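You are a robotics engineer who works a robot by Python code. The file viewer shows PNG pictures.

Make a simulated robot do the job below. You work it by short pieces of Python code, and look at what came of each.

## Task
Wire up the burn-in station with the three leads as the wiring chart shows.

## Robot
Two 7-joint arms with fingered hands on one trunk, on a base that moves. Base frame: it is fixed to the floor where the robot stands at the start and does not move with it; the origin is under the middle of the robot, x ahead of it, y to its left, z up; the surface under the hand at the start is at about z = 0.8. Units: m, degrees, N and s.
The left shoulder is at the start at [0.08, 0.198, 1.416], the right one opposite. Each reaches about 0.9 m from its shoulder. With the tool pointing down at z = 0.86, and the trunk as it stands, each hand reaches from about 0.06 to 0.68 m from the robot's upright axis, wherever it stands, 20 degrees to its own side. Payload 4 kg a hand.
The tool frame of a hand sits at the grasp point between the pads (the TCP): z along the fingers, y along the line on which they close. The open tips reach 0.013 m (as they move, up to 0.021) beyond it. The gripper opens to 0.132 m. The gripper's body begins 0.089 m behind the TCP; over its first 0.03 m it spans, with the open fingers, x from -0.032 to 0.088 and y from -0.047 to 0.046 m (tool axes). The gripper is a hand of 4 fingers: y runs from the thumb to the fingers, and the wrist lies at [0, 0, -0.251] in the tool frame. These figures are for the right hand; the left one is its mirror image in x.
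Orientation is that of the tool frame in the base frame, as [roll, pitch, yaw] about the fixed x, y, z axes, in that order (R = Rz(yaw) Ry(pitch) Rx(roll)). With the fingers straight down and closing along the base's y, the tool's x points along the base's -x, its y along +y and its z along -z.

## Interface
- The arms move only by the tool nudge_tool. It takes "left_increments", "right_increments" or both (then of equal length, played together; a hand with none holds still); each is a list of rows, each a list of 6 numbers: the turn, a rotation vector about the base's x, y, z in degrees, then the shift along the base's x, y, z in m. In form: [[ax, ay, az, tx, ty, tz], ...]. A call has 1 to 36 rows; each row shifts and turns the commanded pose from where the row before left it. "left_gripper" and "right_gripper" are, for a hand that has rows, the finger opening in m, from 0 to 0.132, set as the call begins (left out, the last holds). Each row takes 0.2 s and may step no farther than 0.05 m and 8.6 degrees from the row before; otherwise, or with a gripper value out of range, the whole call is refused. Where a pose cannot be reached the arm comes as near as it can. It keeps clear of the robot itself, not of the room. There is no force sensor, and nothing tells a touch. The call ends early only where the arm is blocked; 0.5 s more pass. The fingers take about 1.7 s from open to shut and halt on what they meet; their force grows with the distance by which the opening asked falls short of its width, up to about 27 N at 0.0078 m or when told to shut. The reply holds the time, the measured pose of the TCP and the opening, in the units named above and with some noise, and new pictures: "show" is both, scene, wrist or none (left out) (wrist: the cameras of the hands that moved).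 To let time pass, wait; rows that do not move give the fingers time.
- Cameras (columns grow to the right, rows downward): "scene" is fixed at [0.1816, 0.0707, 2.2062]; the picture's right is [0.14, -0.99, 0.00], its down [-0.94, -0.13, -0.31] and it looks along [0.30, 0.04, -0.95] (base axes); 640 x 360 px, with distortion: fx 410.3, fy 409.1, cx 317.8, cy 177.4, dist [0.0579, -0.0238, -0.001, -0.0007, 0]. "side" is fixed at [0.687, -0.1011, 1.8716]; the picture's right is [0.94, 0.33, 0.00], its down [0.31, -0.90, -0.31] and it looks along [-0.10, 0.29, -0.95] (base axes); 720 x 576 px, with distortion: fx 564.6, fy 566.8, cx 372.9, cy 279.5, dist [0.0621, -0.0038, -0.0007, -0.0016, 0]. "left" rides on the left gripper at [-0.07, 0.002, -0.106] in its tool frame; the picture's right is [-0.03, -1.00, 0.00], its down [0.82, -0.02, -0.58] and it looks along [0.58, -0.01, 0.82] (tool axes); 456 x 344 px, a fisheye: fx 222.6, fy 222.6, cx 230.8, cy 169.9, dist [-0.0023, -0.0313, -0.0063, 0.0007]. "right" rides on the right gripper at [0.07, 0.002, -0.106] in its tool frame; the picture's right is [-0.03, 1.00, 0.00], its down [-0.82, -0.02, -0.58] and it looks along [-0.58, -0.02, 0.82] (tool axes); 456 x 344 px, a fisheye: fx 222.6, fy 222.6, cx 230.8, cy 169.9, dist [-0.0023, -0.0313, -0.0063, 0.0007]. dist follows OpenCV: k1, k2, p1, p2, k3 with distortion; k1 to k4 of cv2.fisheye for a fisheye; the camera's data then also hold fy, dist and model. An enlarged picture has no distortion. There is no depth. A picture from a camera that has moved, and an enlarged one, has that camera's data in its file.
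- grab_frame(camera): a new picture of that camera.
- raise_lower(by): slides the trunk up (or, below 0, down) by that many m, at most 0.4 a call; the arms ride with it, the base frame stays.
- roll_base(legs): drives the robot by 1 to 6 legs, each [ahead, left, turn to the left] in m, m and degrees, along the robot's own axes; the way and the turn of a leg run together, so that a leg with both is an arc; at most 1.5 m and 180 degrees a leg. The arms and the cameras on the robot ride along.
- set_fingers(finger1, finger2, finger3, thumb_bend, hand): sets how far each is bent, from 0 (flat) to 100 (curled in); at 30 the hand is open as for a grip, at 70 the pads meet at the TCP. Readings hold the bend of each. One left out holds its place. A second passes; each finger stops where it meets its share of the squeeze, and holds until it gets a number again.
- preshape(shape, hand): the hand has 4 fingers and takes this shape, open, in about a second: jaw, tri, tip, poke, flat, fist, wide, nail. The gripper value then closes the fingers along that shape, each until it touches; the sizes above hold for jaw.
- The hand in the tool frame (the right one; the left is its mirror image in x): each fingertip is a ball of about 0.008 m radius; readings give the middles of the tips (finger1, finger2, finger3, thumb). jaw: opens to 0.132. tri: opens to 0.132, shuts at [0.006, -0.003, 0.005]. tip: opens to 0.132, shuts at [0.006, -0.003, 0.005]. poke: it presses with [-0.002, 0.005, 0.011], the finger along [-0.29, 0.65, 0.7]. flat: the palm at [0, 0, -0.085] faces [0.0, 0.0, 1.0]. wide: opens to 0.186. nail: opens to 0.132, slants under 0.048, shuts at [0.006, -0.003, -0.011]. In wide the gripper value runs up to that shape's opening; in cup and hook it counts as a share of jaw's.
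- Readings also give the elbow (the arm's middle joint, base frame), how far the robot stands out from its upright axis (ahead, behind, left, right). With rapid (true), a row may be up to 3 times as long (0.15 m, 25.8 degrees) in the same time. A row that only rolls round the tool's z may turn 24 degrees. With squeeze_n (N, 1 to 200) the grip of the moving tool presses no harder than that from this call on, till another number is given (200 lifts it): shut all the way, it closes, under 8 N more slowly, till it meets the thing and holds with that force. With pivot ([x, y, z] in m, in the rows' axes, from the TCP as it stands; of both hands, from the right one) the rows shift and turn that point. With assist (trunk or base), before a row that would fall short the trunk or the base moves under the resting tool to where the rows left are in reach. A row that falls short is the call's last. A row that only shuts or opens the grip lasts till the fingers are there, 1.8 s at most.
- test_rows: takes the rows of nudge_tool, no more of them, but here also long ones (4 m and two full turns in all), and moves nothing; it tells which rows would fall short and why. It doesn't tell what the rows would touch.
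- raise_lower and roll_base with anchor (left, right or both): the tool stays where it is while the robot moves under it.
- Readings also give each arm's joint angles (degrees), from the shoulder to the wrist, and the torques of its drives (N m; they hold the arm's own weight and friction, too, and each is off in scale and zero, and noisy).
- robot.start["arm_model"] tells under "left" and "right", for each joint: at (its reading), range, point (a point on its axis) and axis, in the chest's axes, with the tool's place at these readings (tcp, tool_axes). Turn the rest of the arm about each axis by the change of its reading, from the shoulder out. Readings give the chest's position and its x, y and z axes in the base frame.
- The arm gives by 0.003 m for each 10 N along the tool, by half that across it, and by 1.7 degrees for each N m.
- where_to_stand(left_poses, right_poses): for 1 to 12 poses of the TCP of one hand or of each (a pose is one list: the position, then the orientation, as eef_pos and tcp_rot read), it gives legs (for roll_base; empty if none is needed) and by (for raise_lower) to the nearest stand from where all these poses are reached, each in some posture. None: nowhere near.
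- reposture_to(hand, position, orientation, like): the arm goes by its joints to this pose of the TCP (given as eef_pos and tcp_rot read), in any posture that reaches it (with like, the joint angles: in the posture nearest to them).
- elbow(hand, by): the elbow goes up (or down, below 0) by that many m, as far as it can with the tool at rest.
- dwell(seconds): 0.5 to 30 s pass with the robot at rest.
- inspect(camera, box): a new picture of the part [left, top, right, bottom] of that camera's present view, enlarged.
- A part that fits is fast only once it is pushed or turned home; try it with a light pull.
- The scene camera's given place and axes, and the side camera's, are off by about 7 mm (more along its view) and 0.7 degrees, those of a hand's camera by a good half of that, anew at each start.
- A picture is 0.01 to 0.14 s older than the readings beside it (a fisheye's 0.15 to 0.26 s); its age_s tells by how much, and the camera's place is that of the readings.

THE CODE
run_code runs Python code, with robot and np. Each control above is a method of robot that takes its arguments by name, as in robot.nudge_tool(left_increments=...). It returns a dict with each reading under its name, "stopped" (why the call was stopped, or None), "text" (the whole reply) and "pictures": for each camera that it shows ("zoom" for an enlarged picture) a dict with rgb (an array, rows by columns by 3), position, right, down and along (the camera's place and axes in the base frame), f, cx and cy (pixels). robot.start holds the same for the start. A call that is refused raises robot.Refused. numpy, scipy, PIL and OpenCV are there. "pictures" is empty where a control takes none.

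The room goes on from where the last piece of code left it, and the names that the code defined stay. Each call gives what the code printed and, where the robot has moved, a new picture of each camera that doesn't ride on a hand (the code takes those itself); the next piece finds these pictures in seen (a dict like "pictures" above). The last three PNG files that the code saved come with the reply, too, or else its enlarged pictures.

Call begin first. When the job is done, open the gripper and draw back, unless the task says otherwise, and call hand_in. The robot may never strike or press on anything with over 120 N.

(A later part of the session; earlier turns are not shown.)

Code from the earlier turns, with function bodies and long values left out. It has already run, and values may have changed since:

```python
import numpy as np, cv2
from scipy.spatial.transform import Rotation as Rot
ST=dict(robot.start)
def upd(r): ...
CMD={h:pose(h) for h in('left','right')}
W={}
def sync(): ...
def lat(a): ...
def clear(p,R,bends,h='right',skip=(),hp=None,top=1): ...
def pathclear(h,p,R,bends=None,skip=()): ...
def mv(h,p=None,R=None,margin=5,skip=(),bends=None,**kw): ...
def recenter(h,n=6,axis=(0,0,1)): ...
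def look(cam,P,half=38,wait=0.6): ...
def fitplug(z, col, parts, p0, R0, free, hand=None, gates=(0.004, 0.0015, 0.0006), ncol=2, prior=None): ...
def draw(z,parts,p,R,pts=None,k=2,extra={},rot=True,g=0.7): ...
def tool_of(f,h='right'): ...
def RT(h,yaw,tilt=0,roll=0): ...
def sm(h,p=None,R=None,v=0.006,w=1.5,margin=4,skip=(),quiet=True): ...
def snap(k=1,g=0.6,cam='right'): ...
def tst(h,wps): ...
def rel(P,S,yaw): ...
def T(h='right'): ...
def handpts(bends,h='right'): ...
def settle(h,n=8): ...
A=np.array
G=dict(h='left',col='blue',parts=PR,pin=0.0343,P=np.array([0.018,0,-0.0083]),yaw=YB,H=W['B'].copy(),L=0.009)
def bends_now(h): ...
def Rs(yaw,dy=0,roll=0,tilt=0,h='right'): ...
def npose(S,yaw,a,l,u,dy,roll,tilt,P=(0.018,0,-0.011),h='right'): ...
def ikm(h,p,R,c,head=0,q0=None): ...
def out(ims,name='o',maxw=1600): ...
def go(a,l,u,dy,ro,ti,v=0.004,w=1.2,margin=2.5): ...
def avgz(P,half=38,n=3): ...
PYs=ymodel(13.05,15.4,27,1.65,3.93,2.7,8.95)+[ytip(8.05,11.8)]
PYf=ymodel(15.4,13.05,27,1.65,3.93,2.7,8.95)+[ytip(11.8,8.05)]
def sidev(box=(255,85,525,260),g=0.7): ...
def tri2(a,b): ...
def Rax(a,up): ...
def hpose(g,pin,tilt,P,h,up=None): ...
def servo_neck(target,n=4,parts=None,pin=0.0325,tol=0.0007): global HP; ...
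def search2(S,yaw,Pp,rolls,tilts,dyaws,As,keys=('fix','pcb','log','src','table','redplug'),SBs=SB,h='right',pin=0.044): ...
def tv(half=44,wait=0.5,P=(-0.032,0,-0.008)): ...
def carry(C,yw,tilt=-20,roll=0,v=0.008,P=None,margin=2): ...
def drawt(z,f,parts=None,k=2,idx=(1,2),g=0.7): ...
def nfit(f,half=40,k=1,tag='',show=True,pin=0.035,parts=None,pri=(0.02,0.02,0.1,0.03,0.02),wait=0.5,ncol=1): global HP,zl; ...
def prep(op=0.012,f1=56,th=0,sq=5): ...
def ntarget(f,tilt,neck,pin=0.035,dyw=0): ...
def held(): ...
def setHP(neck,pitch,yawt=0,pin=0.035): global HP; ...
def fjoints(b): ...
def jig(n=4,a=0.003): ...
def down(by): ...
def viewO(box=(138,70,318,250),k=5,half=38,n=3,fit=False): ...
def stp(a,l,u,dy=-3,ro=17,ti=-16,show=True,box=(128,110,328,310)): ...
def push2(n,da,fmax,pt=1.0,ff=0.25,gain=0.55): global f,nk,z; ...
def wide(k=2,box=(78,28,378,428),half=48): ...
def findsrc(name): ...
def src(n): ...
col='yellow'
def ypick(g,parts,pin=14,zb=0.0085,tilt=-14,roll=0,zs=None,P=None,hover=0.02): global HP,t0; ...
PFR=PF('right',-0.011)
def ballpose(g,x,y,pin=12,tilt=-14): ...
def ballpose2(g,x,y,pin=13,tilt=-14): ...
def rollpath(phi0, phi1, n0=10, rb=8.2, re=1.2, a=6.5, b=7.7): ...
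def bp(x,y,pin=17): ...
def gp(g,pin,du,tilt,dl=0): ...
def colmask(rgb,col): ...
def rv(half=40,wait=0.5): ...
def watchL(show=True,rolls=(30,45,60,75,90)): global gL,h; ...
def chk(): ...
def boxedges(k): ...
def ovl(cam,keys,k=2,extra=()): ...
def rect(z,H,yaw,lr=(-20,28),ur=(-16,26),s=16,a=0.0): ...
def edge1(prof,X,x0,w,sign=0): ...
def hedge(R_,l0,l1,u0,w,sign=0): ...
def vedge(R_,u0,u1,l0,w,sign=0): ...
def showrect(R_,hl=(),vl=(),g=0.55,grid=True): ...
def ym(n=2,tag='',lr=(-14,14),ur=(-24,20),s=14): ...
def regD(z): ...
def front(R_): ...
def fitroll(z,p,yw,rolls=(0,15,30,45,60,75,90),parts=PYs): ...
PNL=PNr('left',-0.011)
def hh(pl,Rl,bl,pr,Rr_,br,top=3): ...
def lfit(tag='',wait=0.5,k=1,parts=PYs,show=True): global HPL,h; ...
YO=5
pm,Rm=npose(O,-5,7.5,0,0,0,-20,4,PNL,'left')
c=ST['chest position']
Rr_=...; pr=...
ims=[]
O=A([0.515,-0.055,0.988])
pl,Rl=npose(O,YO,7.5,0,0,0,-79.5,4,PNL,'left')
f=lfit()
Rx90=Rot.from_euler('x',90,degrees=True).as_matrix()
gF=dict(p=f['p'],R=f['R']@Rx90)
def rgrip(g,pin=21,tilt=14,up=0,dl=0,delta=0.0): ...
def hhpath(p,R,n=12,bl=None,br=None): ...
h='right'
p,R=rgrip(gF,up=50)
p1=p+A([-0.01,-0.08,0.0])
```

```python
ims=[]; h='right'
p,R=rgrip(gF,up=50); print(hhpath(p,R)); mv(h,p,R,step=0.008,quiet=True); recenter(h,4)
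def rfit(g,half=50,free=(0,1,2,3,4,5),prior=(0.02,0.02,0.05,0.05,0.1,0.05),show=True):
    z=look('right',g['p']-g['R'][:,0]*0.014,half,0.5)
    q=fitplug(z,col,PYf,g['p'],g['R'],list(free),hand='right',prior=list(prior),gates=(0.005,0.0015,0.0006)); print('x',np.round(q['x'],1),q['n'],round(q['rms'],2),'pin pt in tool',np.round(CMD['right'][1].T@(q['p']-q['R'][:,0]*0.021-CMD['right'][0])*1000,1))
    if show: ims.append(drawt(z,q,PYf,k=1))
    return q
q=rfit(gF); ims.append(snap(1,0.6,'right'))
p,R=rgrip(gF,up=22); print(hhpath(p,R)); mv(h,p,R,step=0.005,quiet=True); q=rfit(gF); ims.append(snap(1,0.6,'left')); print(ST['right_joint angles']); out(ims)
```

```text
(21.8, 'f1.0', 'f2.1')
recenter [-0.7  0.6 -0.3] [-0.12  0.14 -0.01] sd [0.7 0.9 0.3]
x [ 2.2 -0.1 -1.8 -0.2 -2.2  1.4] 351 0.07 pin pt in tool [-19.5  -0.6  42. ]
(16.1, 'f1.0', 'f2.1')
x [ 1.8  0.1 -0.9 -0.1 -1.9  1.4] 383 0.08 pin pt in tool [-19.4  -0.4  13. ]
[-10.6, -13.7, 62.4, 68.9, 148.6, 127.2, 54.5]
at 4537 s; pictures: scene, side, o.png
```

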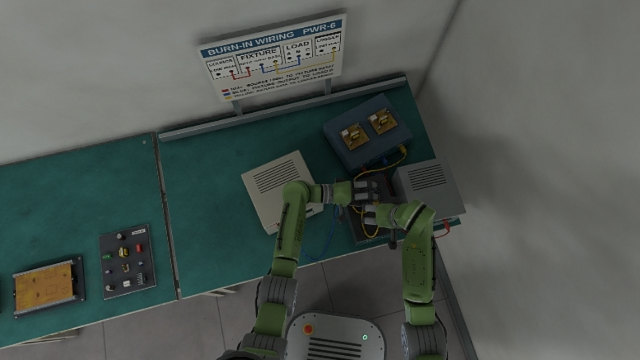

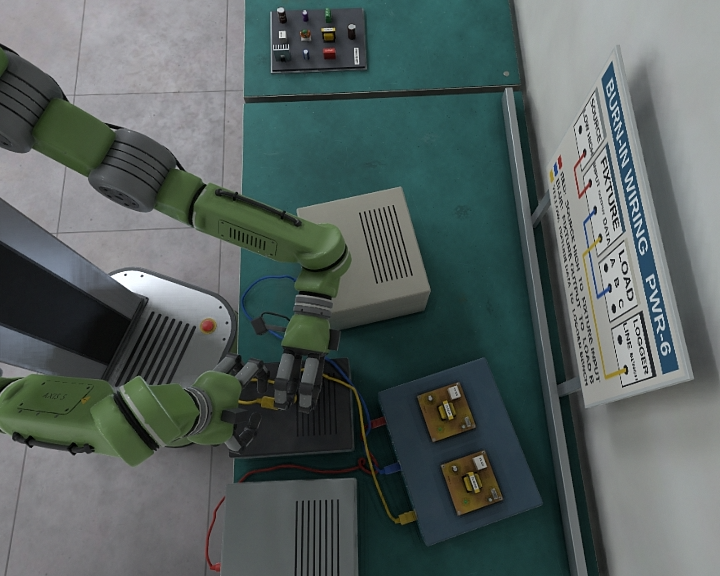

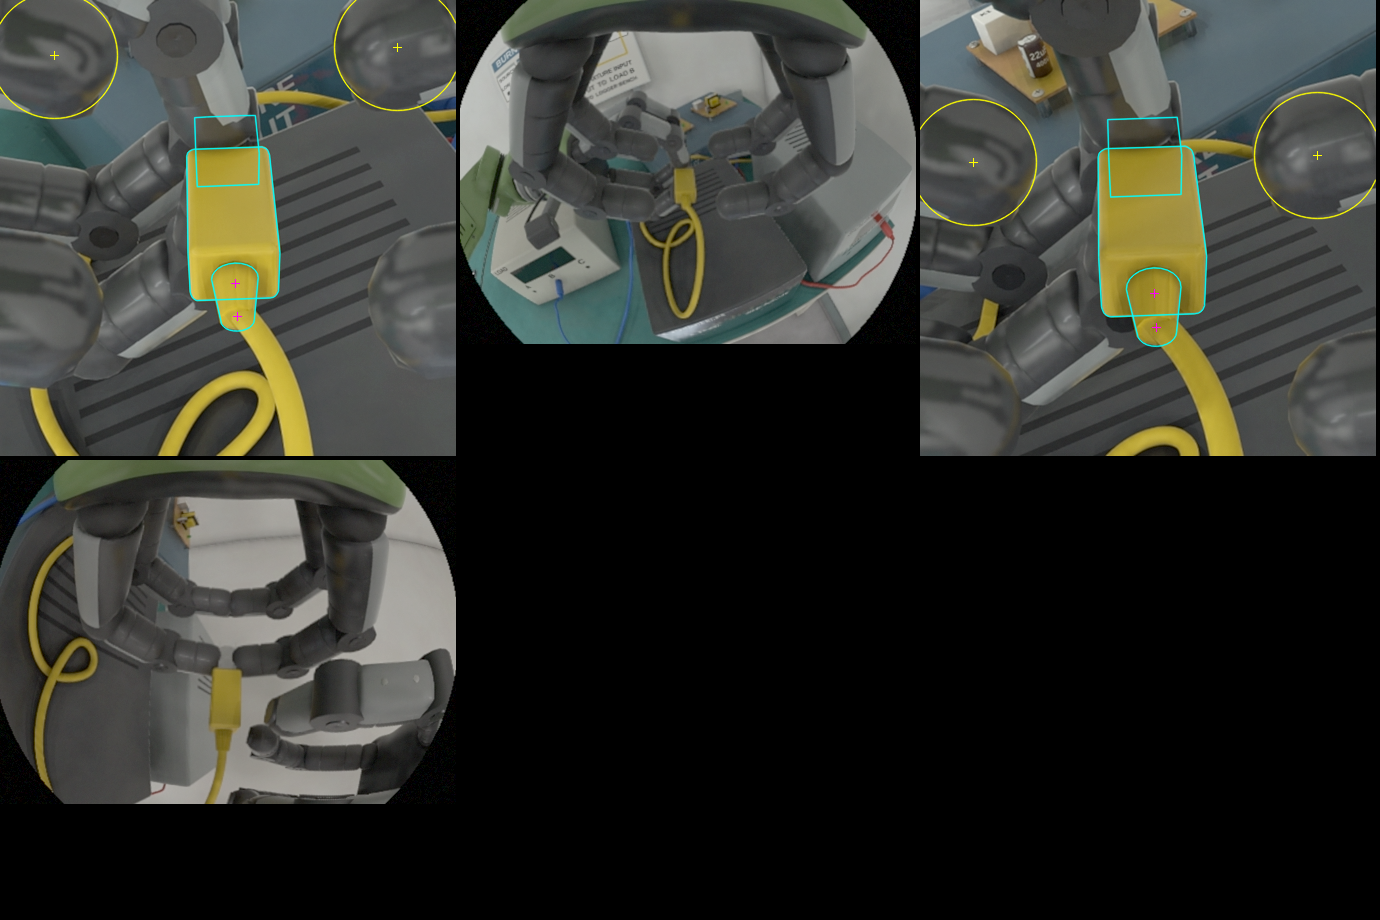

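```python
ims=[]; h='right'
gQ=dict(p=q['p'],R=q['R']@Rot.from_euler('y',1.0,degrees=True).as_matrix())
p,R=rgrip(gQ,tilt=12,up=8); print(hhpath(p,R)); mv(h,p,R,step=0.004,ang=1,quiet=True)
p,R=rgrip(gQ,tilt=12,up=0); print(hhpath(p,R)); mv(h,p,R,step=0.003,quiet=True); q=rfit(gQ,half=56)
fL=lfit(k=1); z=look('left',fL['p']-fL['R'][:,0]*0.018,70,0)
im=draw(z,PYs,fL['p'],fL['R'],None,k=1,extra={str(i):CMD['right'][0]+CMD['right'][1]@A(ST['right_fingertips'][i]) for i in range(4)}); ims.append(im)
print(T('right'),ST['right_joint angles']); out(ims)
```

```text
(14.3, 'f1.0', 'f2.1')
(13.7, 'f1.0', 'f2.0')
x [ 0.5  0.  -0.3 -0.1 -1.1 -0.1] 370 0.09 pin pt in tool [-18.3   0.1 -10.2]
 front in tool [-25.9  -0.5 -14.3] yaw,-pitch,roll in tool [-1.1 -9.   4.2] 218 0.16 [[8.1, -11.5], [-10.5, -11.3]]
[[18.8, 21.6, -11.2], [-18.0, 22.3, -10.7], [-17.9, -21.5, -11.0], [17.5, -21.8, -11.0]] [-11.0, -11.1, 58.8, 66.6, 151.0, 123.8, 54.8]
at 4540 s; pictures: scene, side, o.png
```

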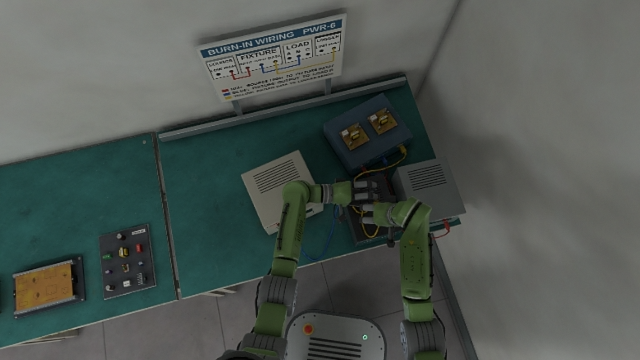

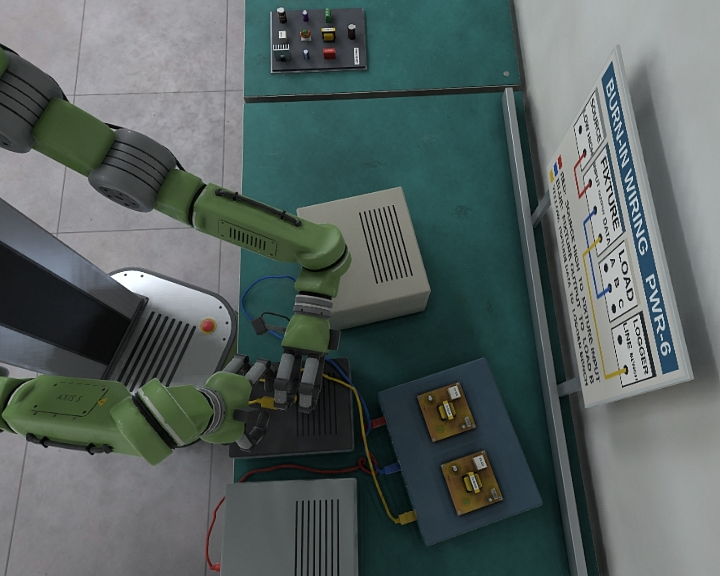

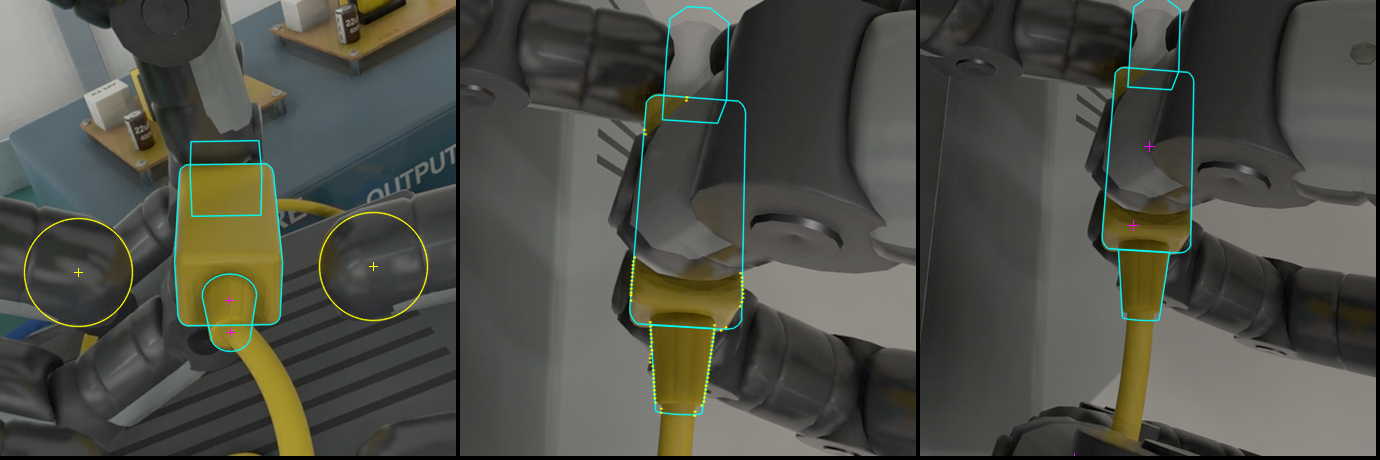

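```python
ims=[]; h='right'
upd(robot.nudge_tool(right_increments=[[0]*6],right_gripper=0.0,squeeze_n=7)); print(settle(h),T('left'))
q=rfit(q,half=56,prior=(0.05,0.02,0.2,0.05,0.1,0.05))
upd(robot.nudge_tool(right_increments=[[0]*6]*2,squeeze_n=200)); print(settle(h),T('left'))
q=rfit(q,half=56,prior=(0.05,0.02,0.2,0.05,0.1,0.05)); ims.append(snap(1,0.6,'right')); ims.append(snap(1,0.6,'left')); out(ims)
```

```text
[[18.3, 4.7, -8.8], [-18.0, 13.7, -12.4], [-18.4, -13.7, -11.2], [18.1, -6.6, -8.7]] [[-17.7, 8.1, -11.5], [17.8, 4.9, -13.2], [18.6, -4.7, -12.4], [-17.7, -10.5, -11.3]]
x [-0.3 -0.1  0.6  0.   0.6  0.3] 234 0.13 pin pt in tool [-18.2  -0.1 -11. ]
[[18.6, 3.9, -10.3], [-17.7, 12.6, -10.5], [-18.3, -13.4, -11.3], [19.2, -4.3, -9.6]] [[-17.7, 8.1, -11.5], [17.8, 4.9, -13.2], [18.6, -4.7, -12.4], [-17.7, -10.5, -11.3]]
x [ 0.1  0.   0.  -0.5  0.4  0.1] 224 0.15 pin pt in tool [-18.3  -0.1 -11.2]
at 4548 s; pictures: scene, side, o.png
```

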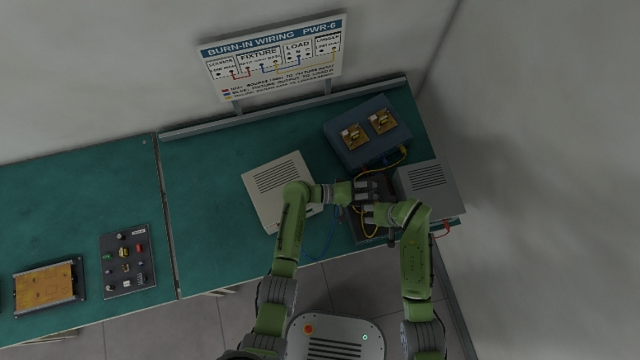

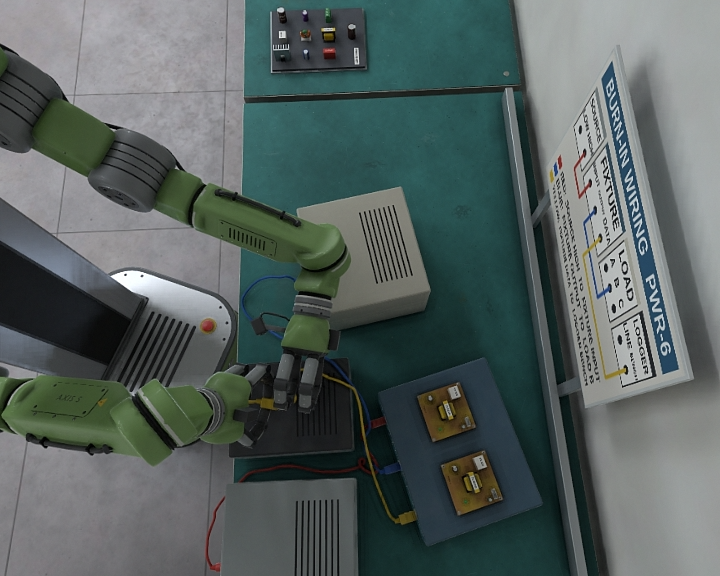

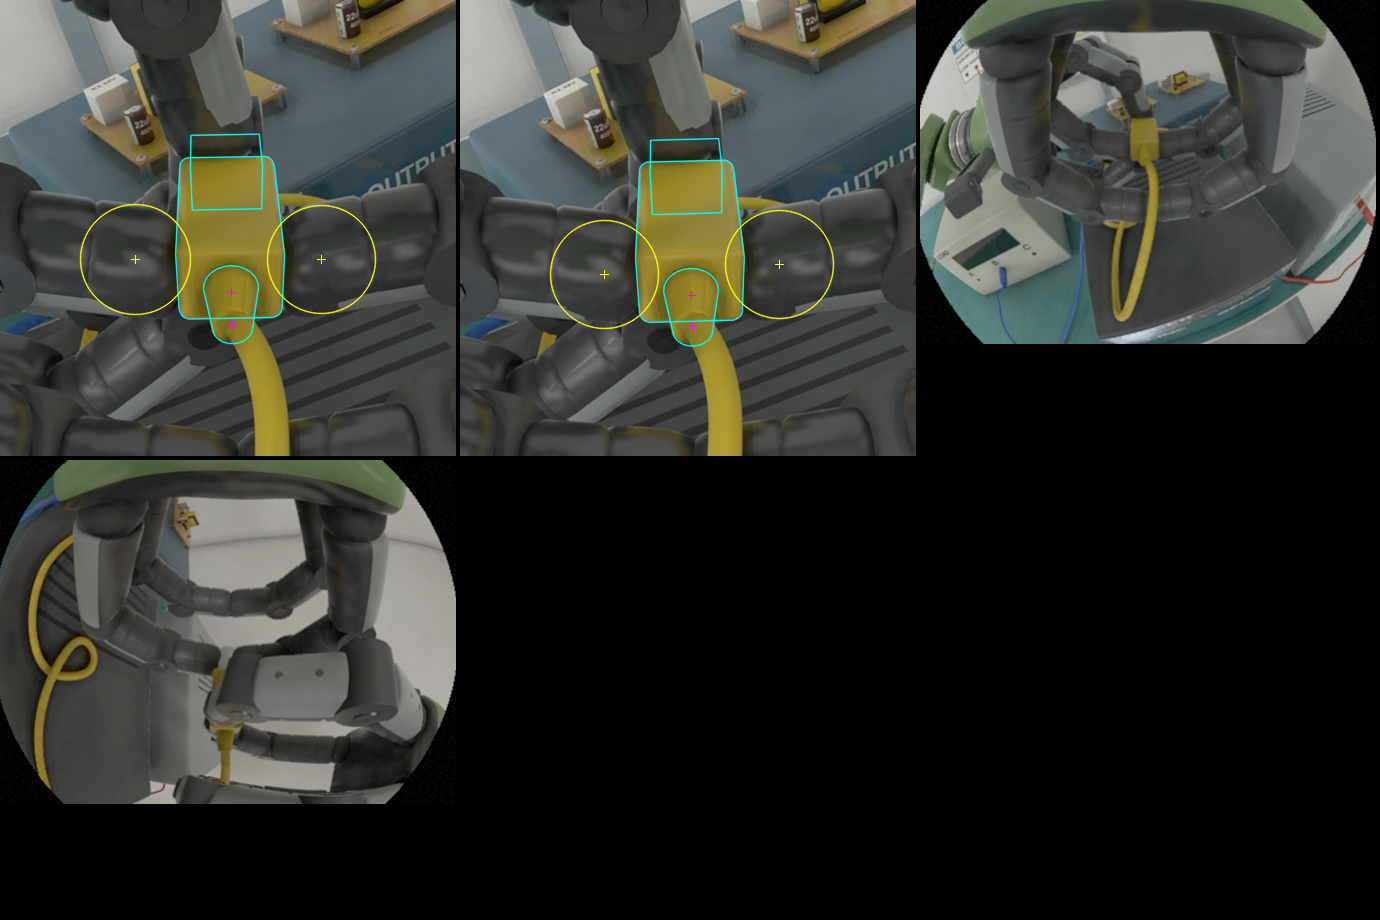

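```python
ims=[]; h='left'
print(clear(*CMD['left'],[('n',0.019)]*4,'left',(),None,2),hh(*CMD['left'],[('n',0.019)]*4,*CMD['right'],bends_now('right'),2))
upd(robot.nudge_tool(left_increments=[[0]*6],left_gripper=0.022)); print(settle(h),T('right'))
p,R=CMD[h]; sm(h,p+R[:,0]*0.018,v=0.003)
p,R=CMD[h]; sm(h,p-R[:,2]*0.07+[0,0,0.01],v=0.008)
q=rfit(q,half=56,prior=(0.05,0.02,0.2,0.05,0.1,0.05)); ims.append(snap(1,0.6,'right')); ims.append(snap(1,0.6,'left'))
z=look('left',q['p']-q['R'][:,0]*0.012,36,0); ims.append(draw(z,PYf,q['p'],q['R'],None,k=1)); out(ims)
```

```text
[(20.7, 'log', 'f4.0'), (40.0, 'load', 'wrist')] [(14.4, 'f1.0', 'f2.0'), (15.1, 'f1.0', 'f2.1')]
[[-19.3, 18.3, -11.0], [17.8, 19.4, -11.1], [18.2, -19.2, -11.0], [-18.9, -18.9, -10.9]] [[18.6, 3.9, -10.3], [-17.7, 12.6, -10.5], [-18.3, -13.4, -11.3], [19.2, -4.3, -9.6]]
x [-0.4 -0.1  0.1 -0.2  0.4 -0.2] 217 0.15 pin pt in tool [-18.   -0.2 -11.5]
at 4558 s; pictures: scene, side, o.png
```

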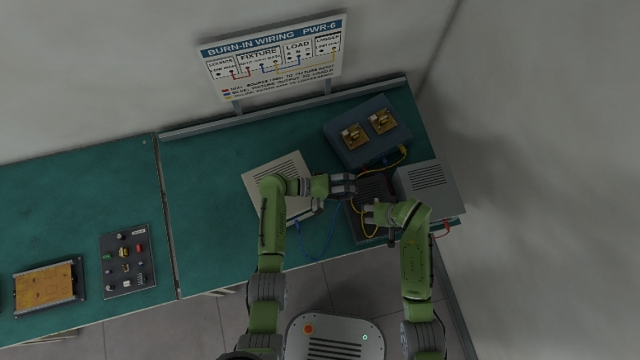

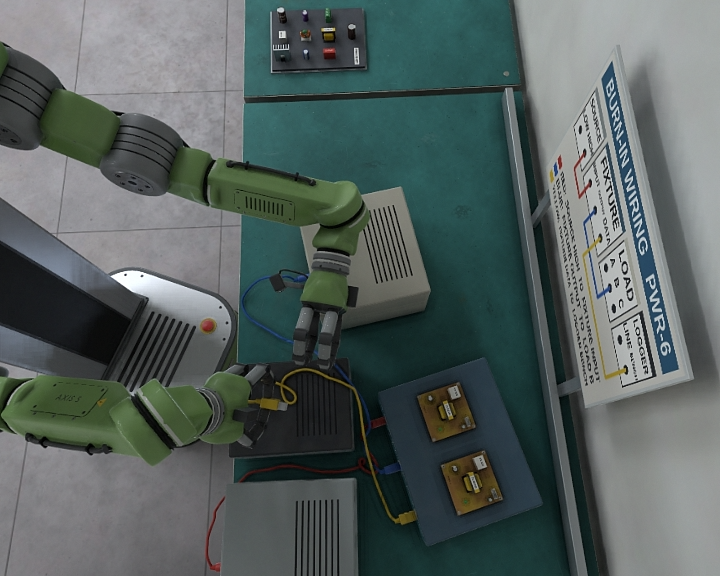

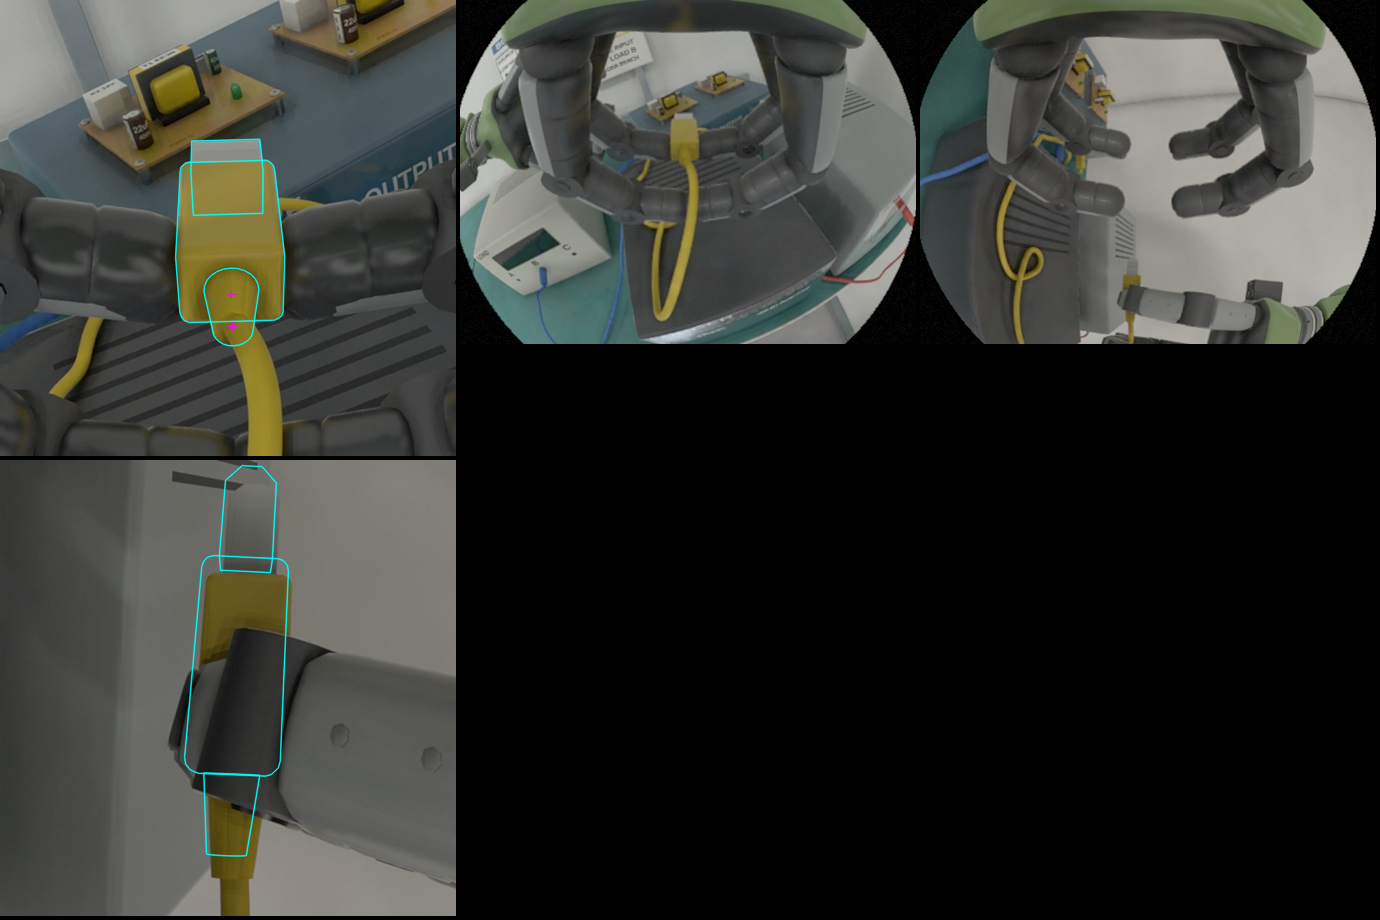

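```python
ims=[]; h='right'; HP=HPR=tool_of(q,'right'); print(np.round(HPR[0]*1000,1),np.round(Rot.from_matrix(RT('right',0)@HPR[1]).as_euler('ZYX',degrees=True),1))
h='left'; R=Rs(5,0,-45,10,h); p=A([0.53,0.12,1.06]); print(tst(h,[(p,R)])); mv(h,p,R,step=0.015,ang=4,quiet=True)
R=Rs(5,0,-10,20,h); p=A([0.52,0.28,1.08]); print(tst(h,[(p,R)])); mv(h,p,R,step=0.015,ang=4,quiet=True); print(ST['left_joint angles'])
h='right'; BN=W['BENCH']; YB=22.2
for bx in (-0.05,-0.10,-0.15):
    for cz in (1.365,1.30):
        print(bx,cz,[ikm(h,*npose(BN,YB,a,0,u,0,0,12,PFR,h),[bx,-0.004,cz]) for a,u in ((-90,100),(-90,20),(-20,0))])
out([snap(1,0.6,'right')])
```

```text
[-38.5  -0.2  -7. ] [ 0.  12.3 -0.8]
every row is in reach
every row is in reach
[17.5, -3.1, 65.2, 66.9, 70.8, -142.6, -36.6]
-0.05 1.365 [(29, [-6, -33, 45, 106, 133, 135, 25], 0.0), (21, [-6, -18, 12, 114, 143, 120, 34], 0.0), (19, [-9, -5, 8, 102, 145, 114, 40], 0.0)]
-0.05 1.3 [(19, [-6, -43, 69, 97, 126, 145, 18], 0.0), (29, [-6, -29, 37, 109, 134, 133, 26], 0.0), (29, [-9, -7, 17, 106, 134, 132, 30], 0.0)]
-0.1 1.365 [(29, [-5, -25, 48, 93, 135, 133, 25], 0.0), (21, [-5, -8, 9, 108, 142, 121, 32], 0.0), (17, [-8, 3, 8, 92, 146, 112, 40], 0.0)]
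-0.1 1.3 [(21, [-5, -33, 70, 85, 128, 142, 19], 0.0), (29, [-5, -20, 38, 99, 135, 133, 25], 0.0), (27, [-8, 4, 12, 99, 136, 130, 30], 0.0)]
-0.15 1.365 [(29, [-4, -13, 42, 87, 135, 133, 25], 0.0), (20, [-4, 1, 8, 99, 143, 119, 33], 0.0), (15, [-7, 12, 7, 81, 148, 108, 40], 0.0)]
-0.15 1.3 [(24, [-4, -22, 68, 74, 130, 140, 20], 0.0), (29, [-4, -7, 30, 94, 135, 133, 25], 0.0), (24, [-7, 13, 10, 89, 139, 125, 32], 0.0)]
at 4563 s; pictures: scene, side, o.png
```

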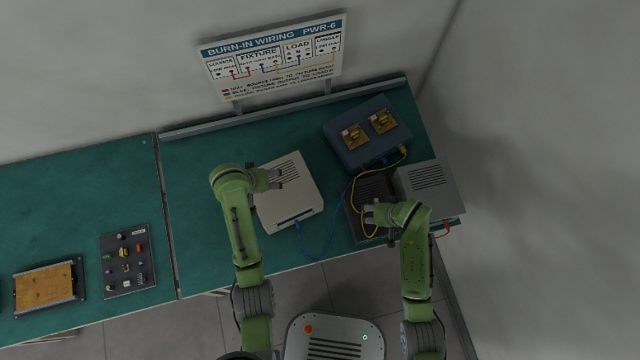

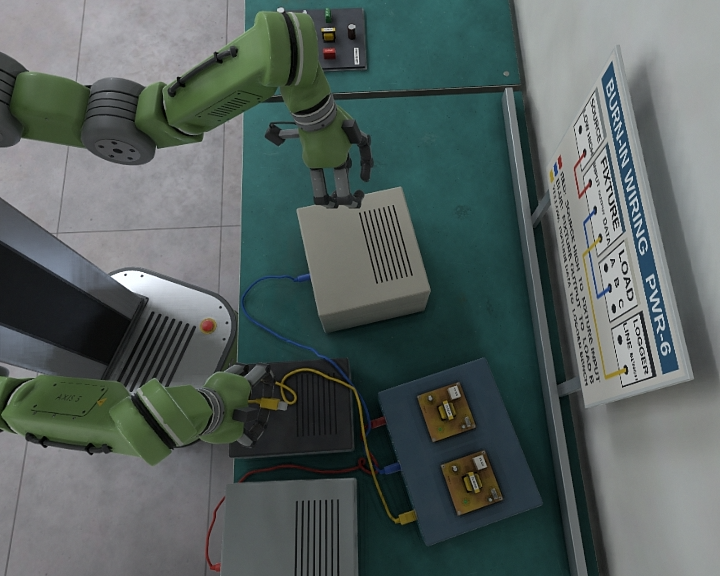

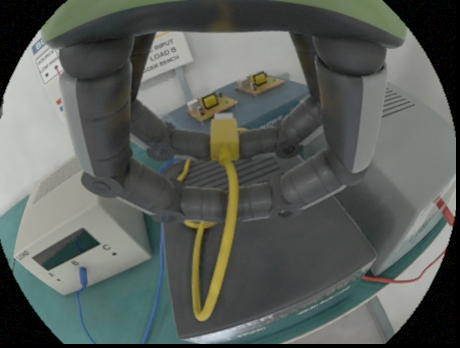

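```python
ims=[]; h='right'
def rv(half=40,wait=0.5): return look('right',CMD['right'][0]+CMD['right'][1]@A([-0.032,0,-0.009]),half,wait)
chk()
carry([0.475,-0.115,0.98],22.2,tilt=12,P=PFR,v=0.006); ims.append(snap(1,0.6,'right'))
r=upd(robot.roll_base(legs=[[-0.08,0,0]])); print(r['stopped'],ST['robot x, y, heading']); sync()
p,R=npose(BN,YB,-70,10,115,0,0,12,PFR,h); sm(h,p,R,v=0.006); print(ST['right_joint angles'])
ims.append(snap(1,0.6,'right')); chk(); ims.append(sidev((155,285,425,560))); out(ims,maxw=1500)
```

```text
None [-0.1329, -0.0042, -0.5]
[-4.2, -23.8, 66.6, 69.2, 140.1, 125.0, 28.8]
at 4573 s; pictures: scene, side, o.png
```

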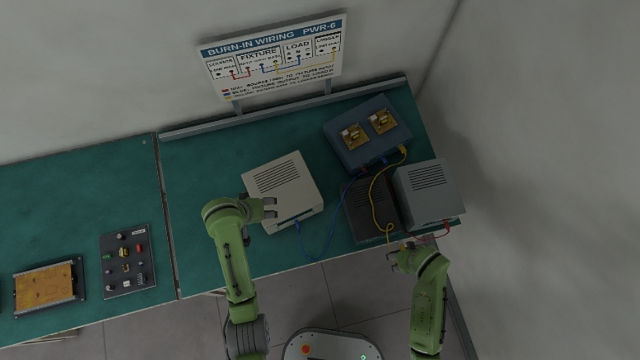

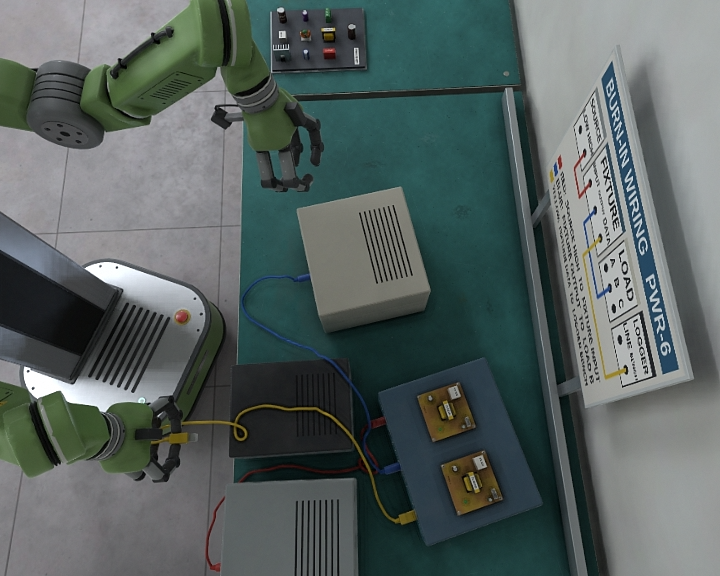

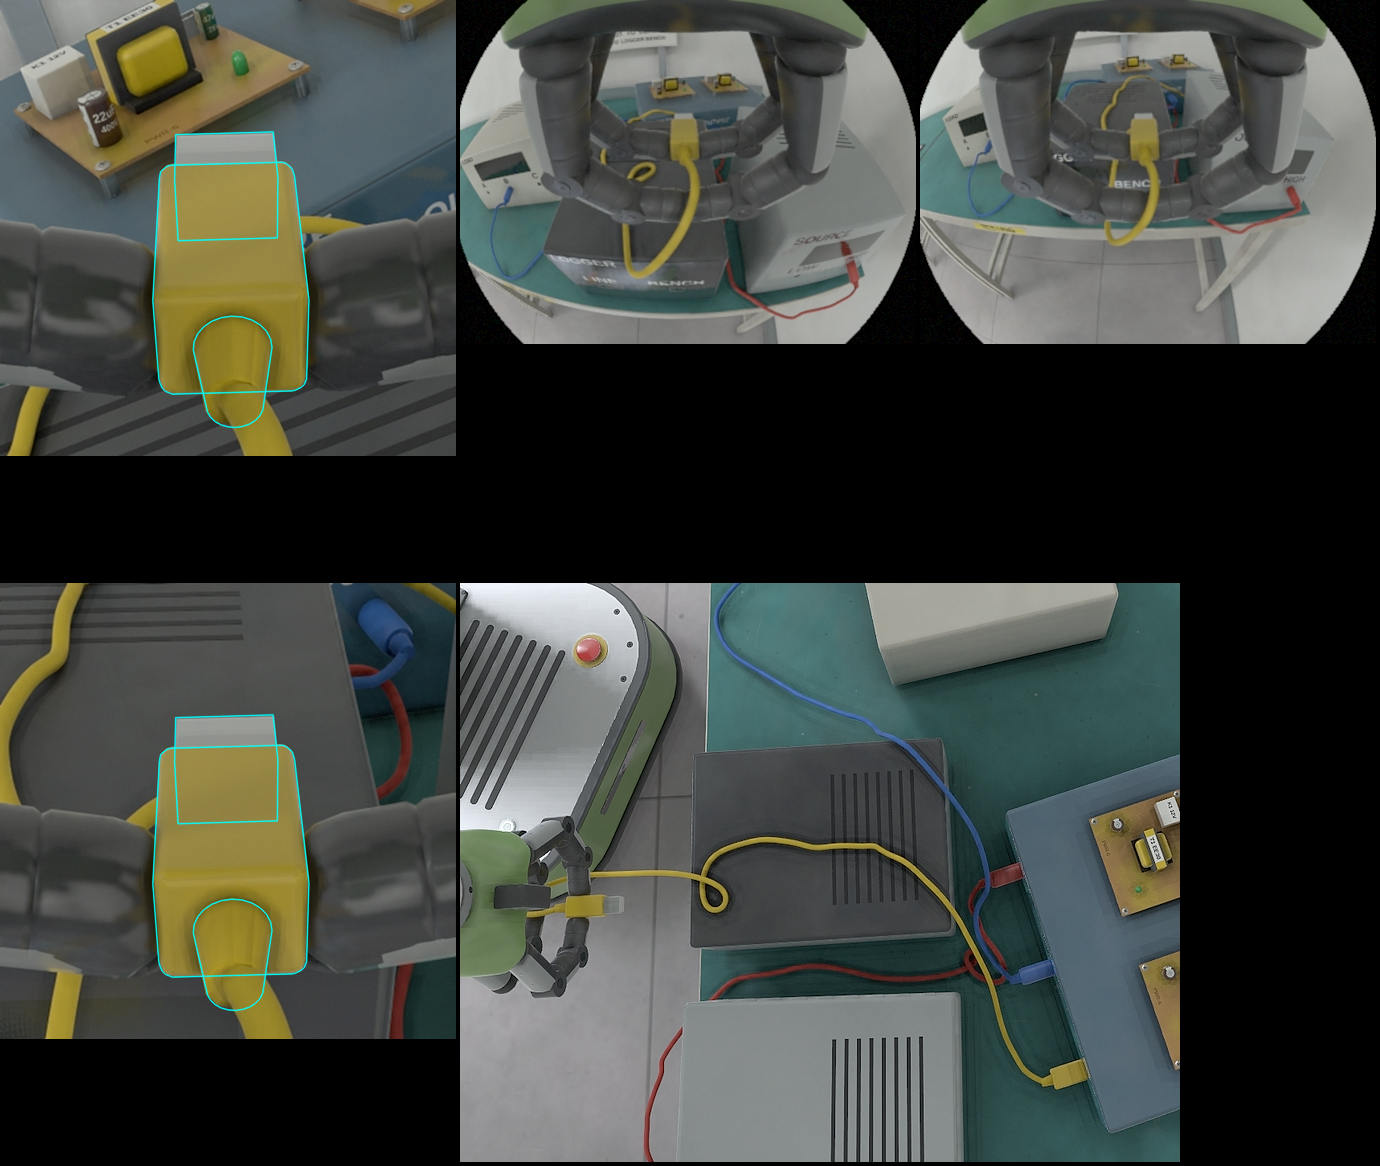

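```python
ims=[]; h='right'
r=upd(robot.raise_lower(by=-0.045)); sync(); print(ST['chest position'],CMD['left'][0])
hpI=handpts(bends_now(h),h)
G.update(H=BN.copy(),yaw=YB,P=PFR,h='right',parts=PYf,col='yellow',L=0.014,pin=0.021,cur=[-70,10,70,0,0,12])
print(go(-72,-50,60,0,0,12,v=0.006)); ims.append(snap(1,0.6,'right'))
print(go(-80,-65,15,0,0,12,v=0.006)); ims.append(snap(1,0.6,'right')); print(ST['right_joint angles'])
print(go(-60,-30,5,0,0,12,v=0.006)); ims.append(snap(1,0.6,'right'))
ims.append(sidev((155,285,425,560))); chk(); out(ims,maxw=1500)
```

```text
[-0.1297, -0.0028, 1.3192] [0.4394 0.2795 1.0348]
(58.5, 'log', 'f2.2')
(62.0, 'log', 'f3.2')
[-15.6, -27.7, 57.7, 75.9, 143.5, 114.8, 45.2]
(49.5, 'log', 'f2.2')
at 4585 s; pictures: scene, side, o.png
```

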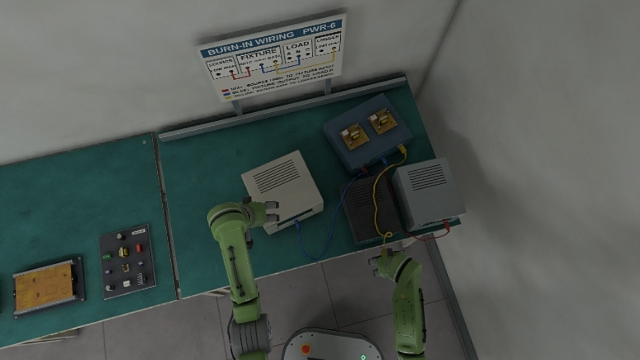

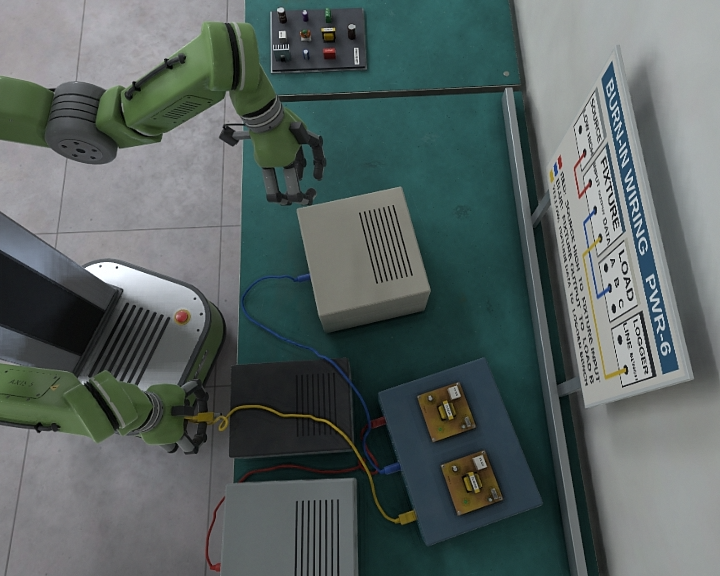

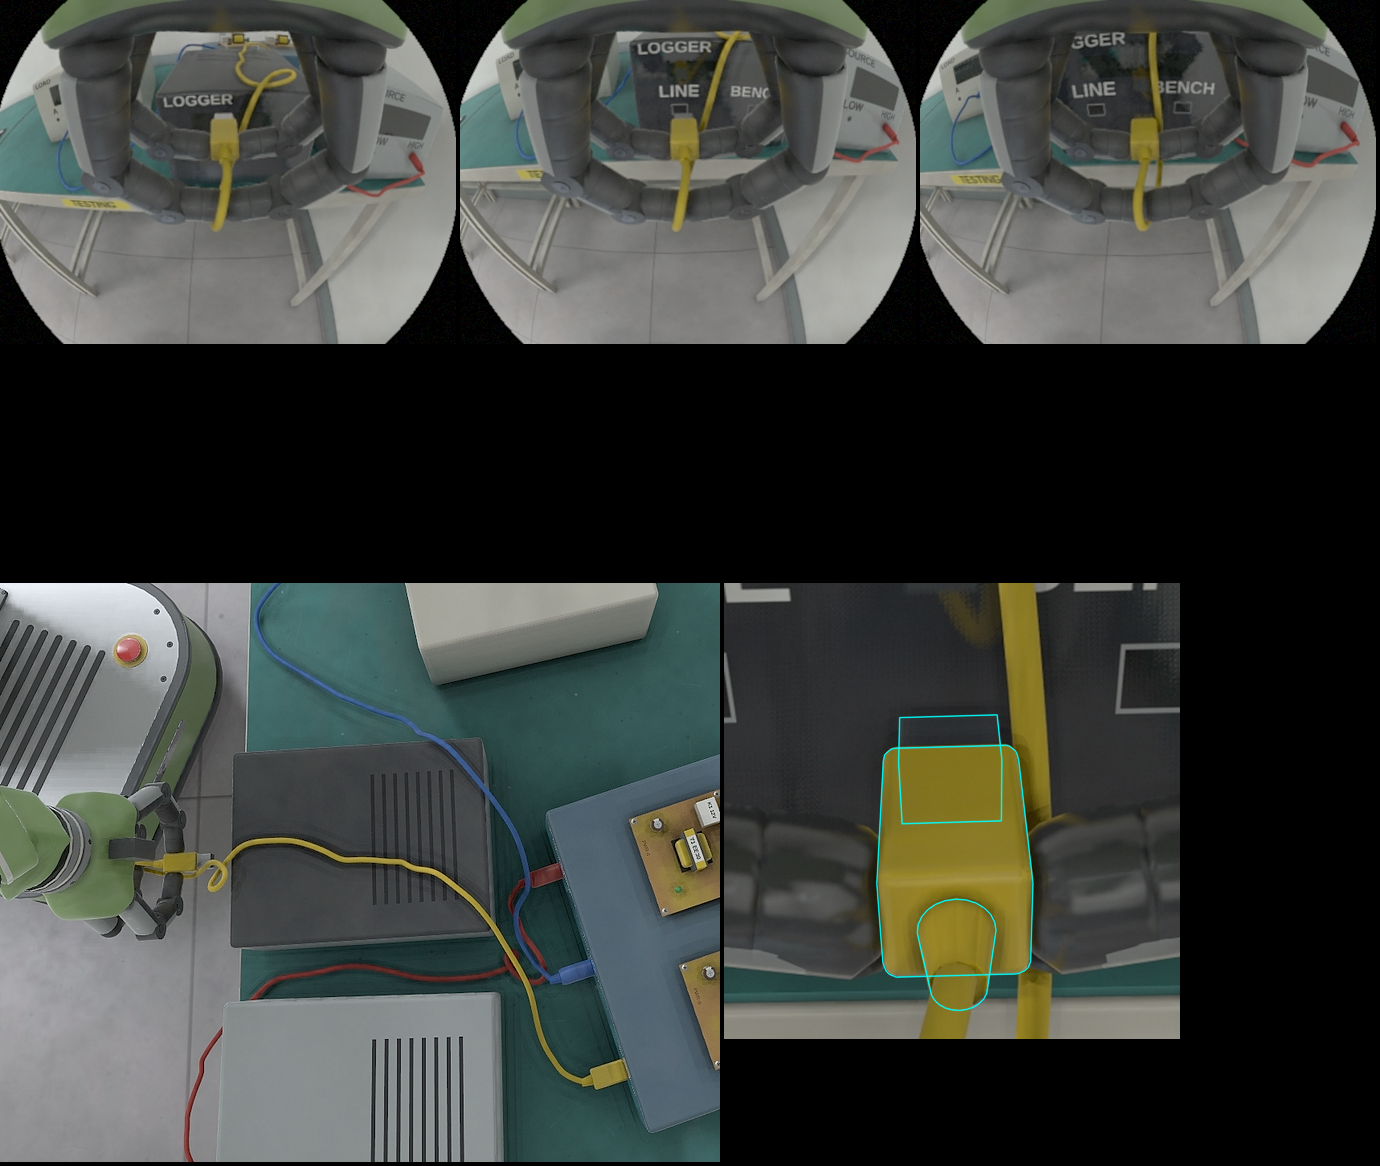

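```python
ims=[]
print(go(-84,-30,10,0,0,12,v=0.005)); ims.append(snap(1,0.6,'right'))
print(go(-84,18,10,0,0,12,v=0.005)); ims.append(snap(1,0.6,'right'))
print(go(-52,18,6,0,0,12,v=0.005)); ims.append(snap(1,0.6,'right'))
ims.append(sidev((175,360,295,480))); z=avgz(BN+lat(YB)*0.004,50,1); ims.append(draw(z,None,None,None,k=1,extra={'B':BN},g=0.55)); out(ims,maxw=1500)
```

```text
(51.2, 'log', 'f2.2')
(73.5, 'log', 'f2.2')
(41.5, 'log', 'f2.2')
at 4594 s; pictures: scene, side, o.png
```

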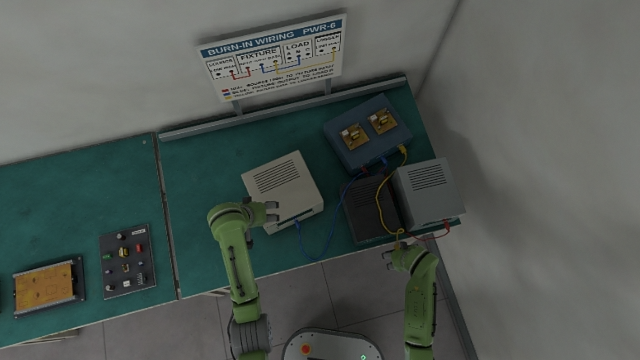

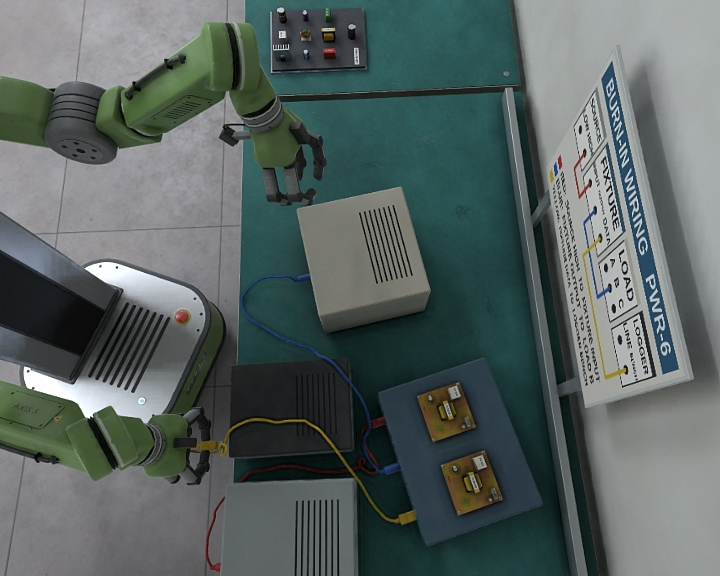

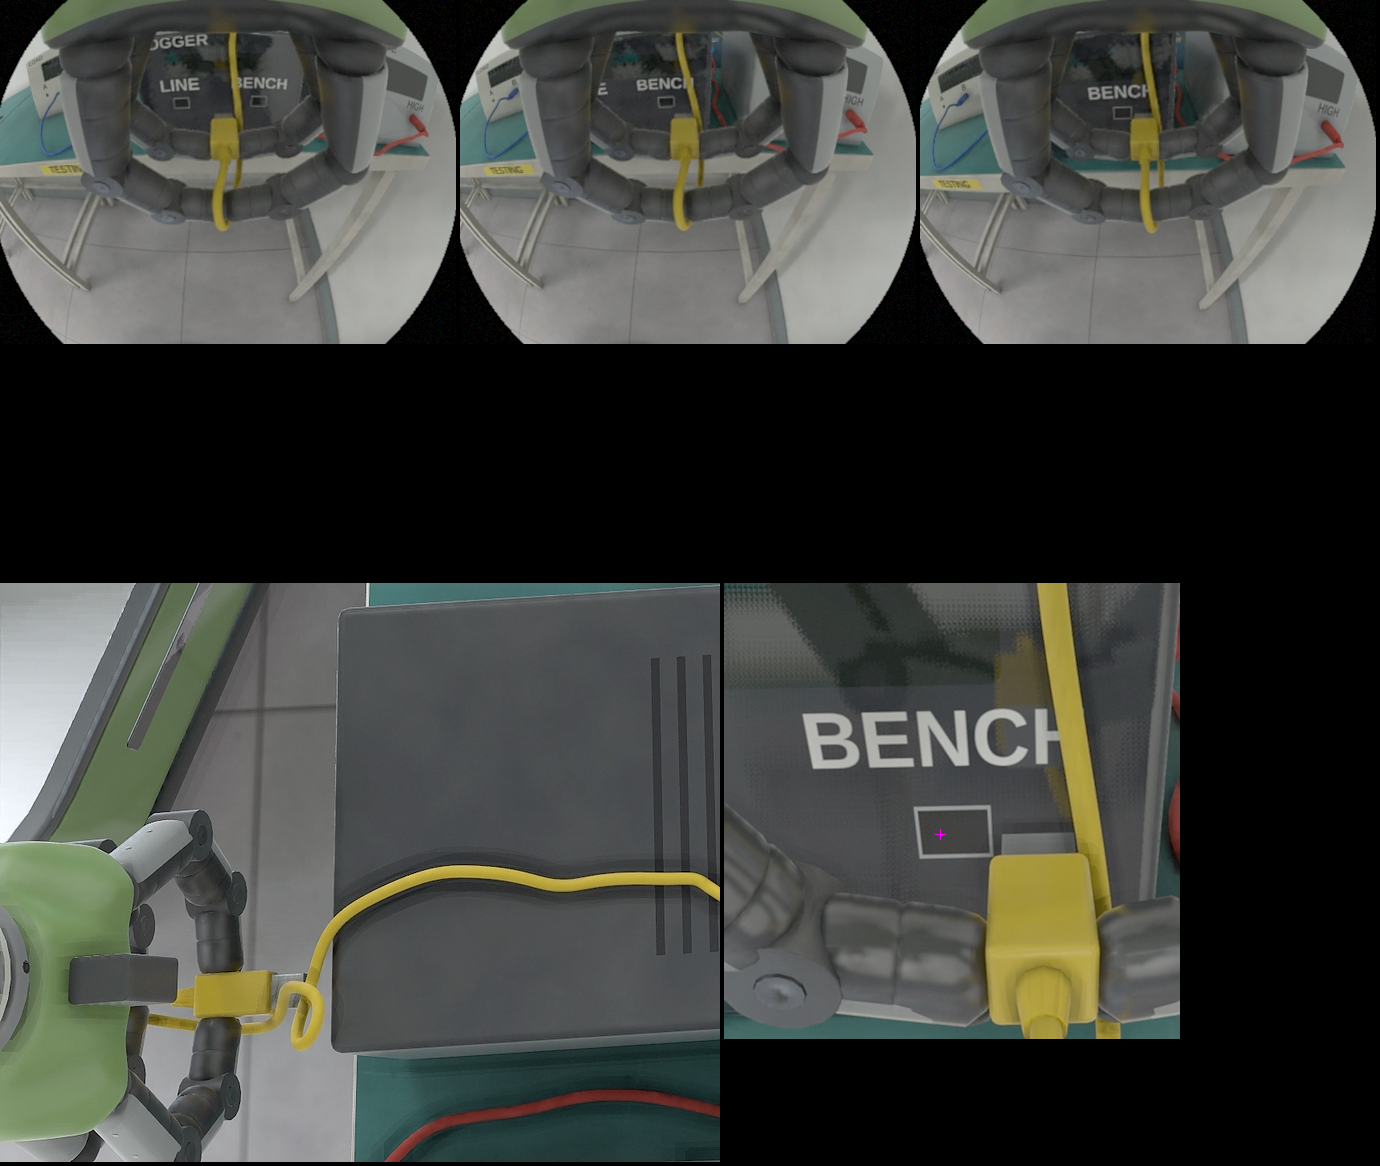

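```python
ims=[]
print(go(-50,30,4,0,0,12,v=0.004)); print(go(-48,17,0,0,0,12,v=0.004)); recenter(h,4)
z=avgz(BN+lat(YB)*0.008+[0,0,0.004],40,3); R_=rect(z,BN,YB,(-22,32),(-16,34),14); ims.append(showrect(R_)); print(rel(z['position'],BN,YB))
ims.append(snap(1,0.6,'right')); out(ims)
```

```text
(39.5, 'log', 'f2.2')
(37.5, 'log', 'f2.2')
recenter [-0.3 -1.7 -0.5] [ 0.09 -0.15 -0.09] sd [0.7 0.8 0.6]
[-149.53   15.34   72.48]
at 4602 s; pictures: scene, side, o.png
```

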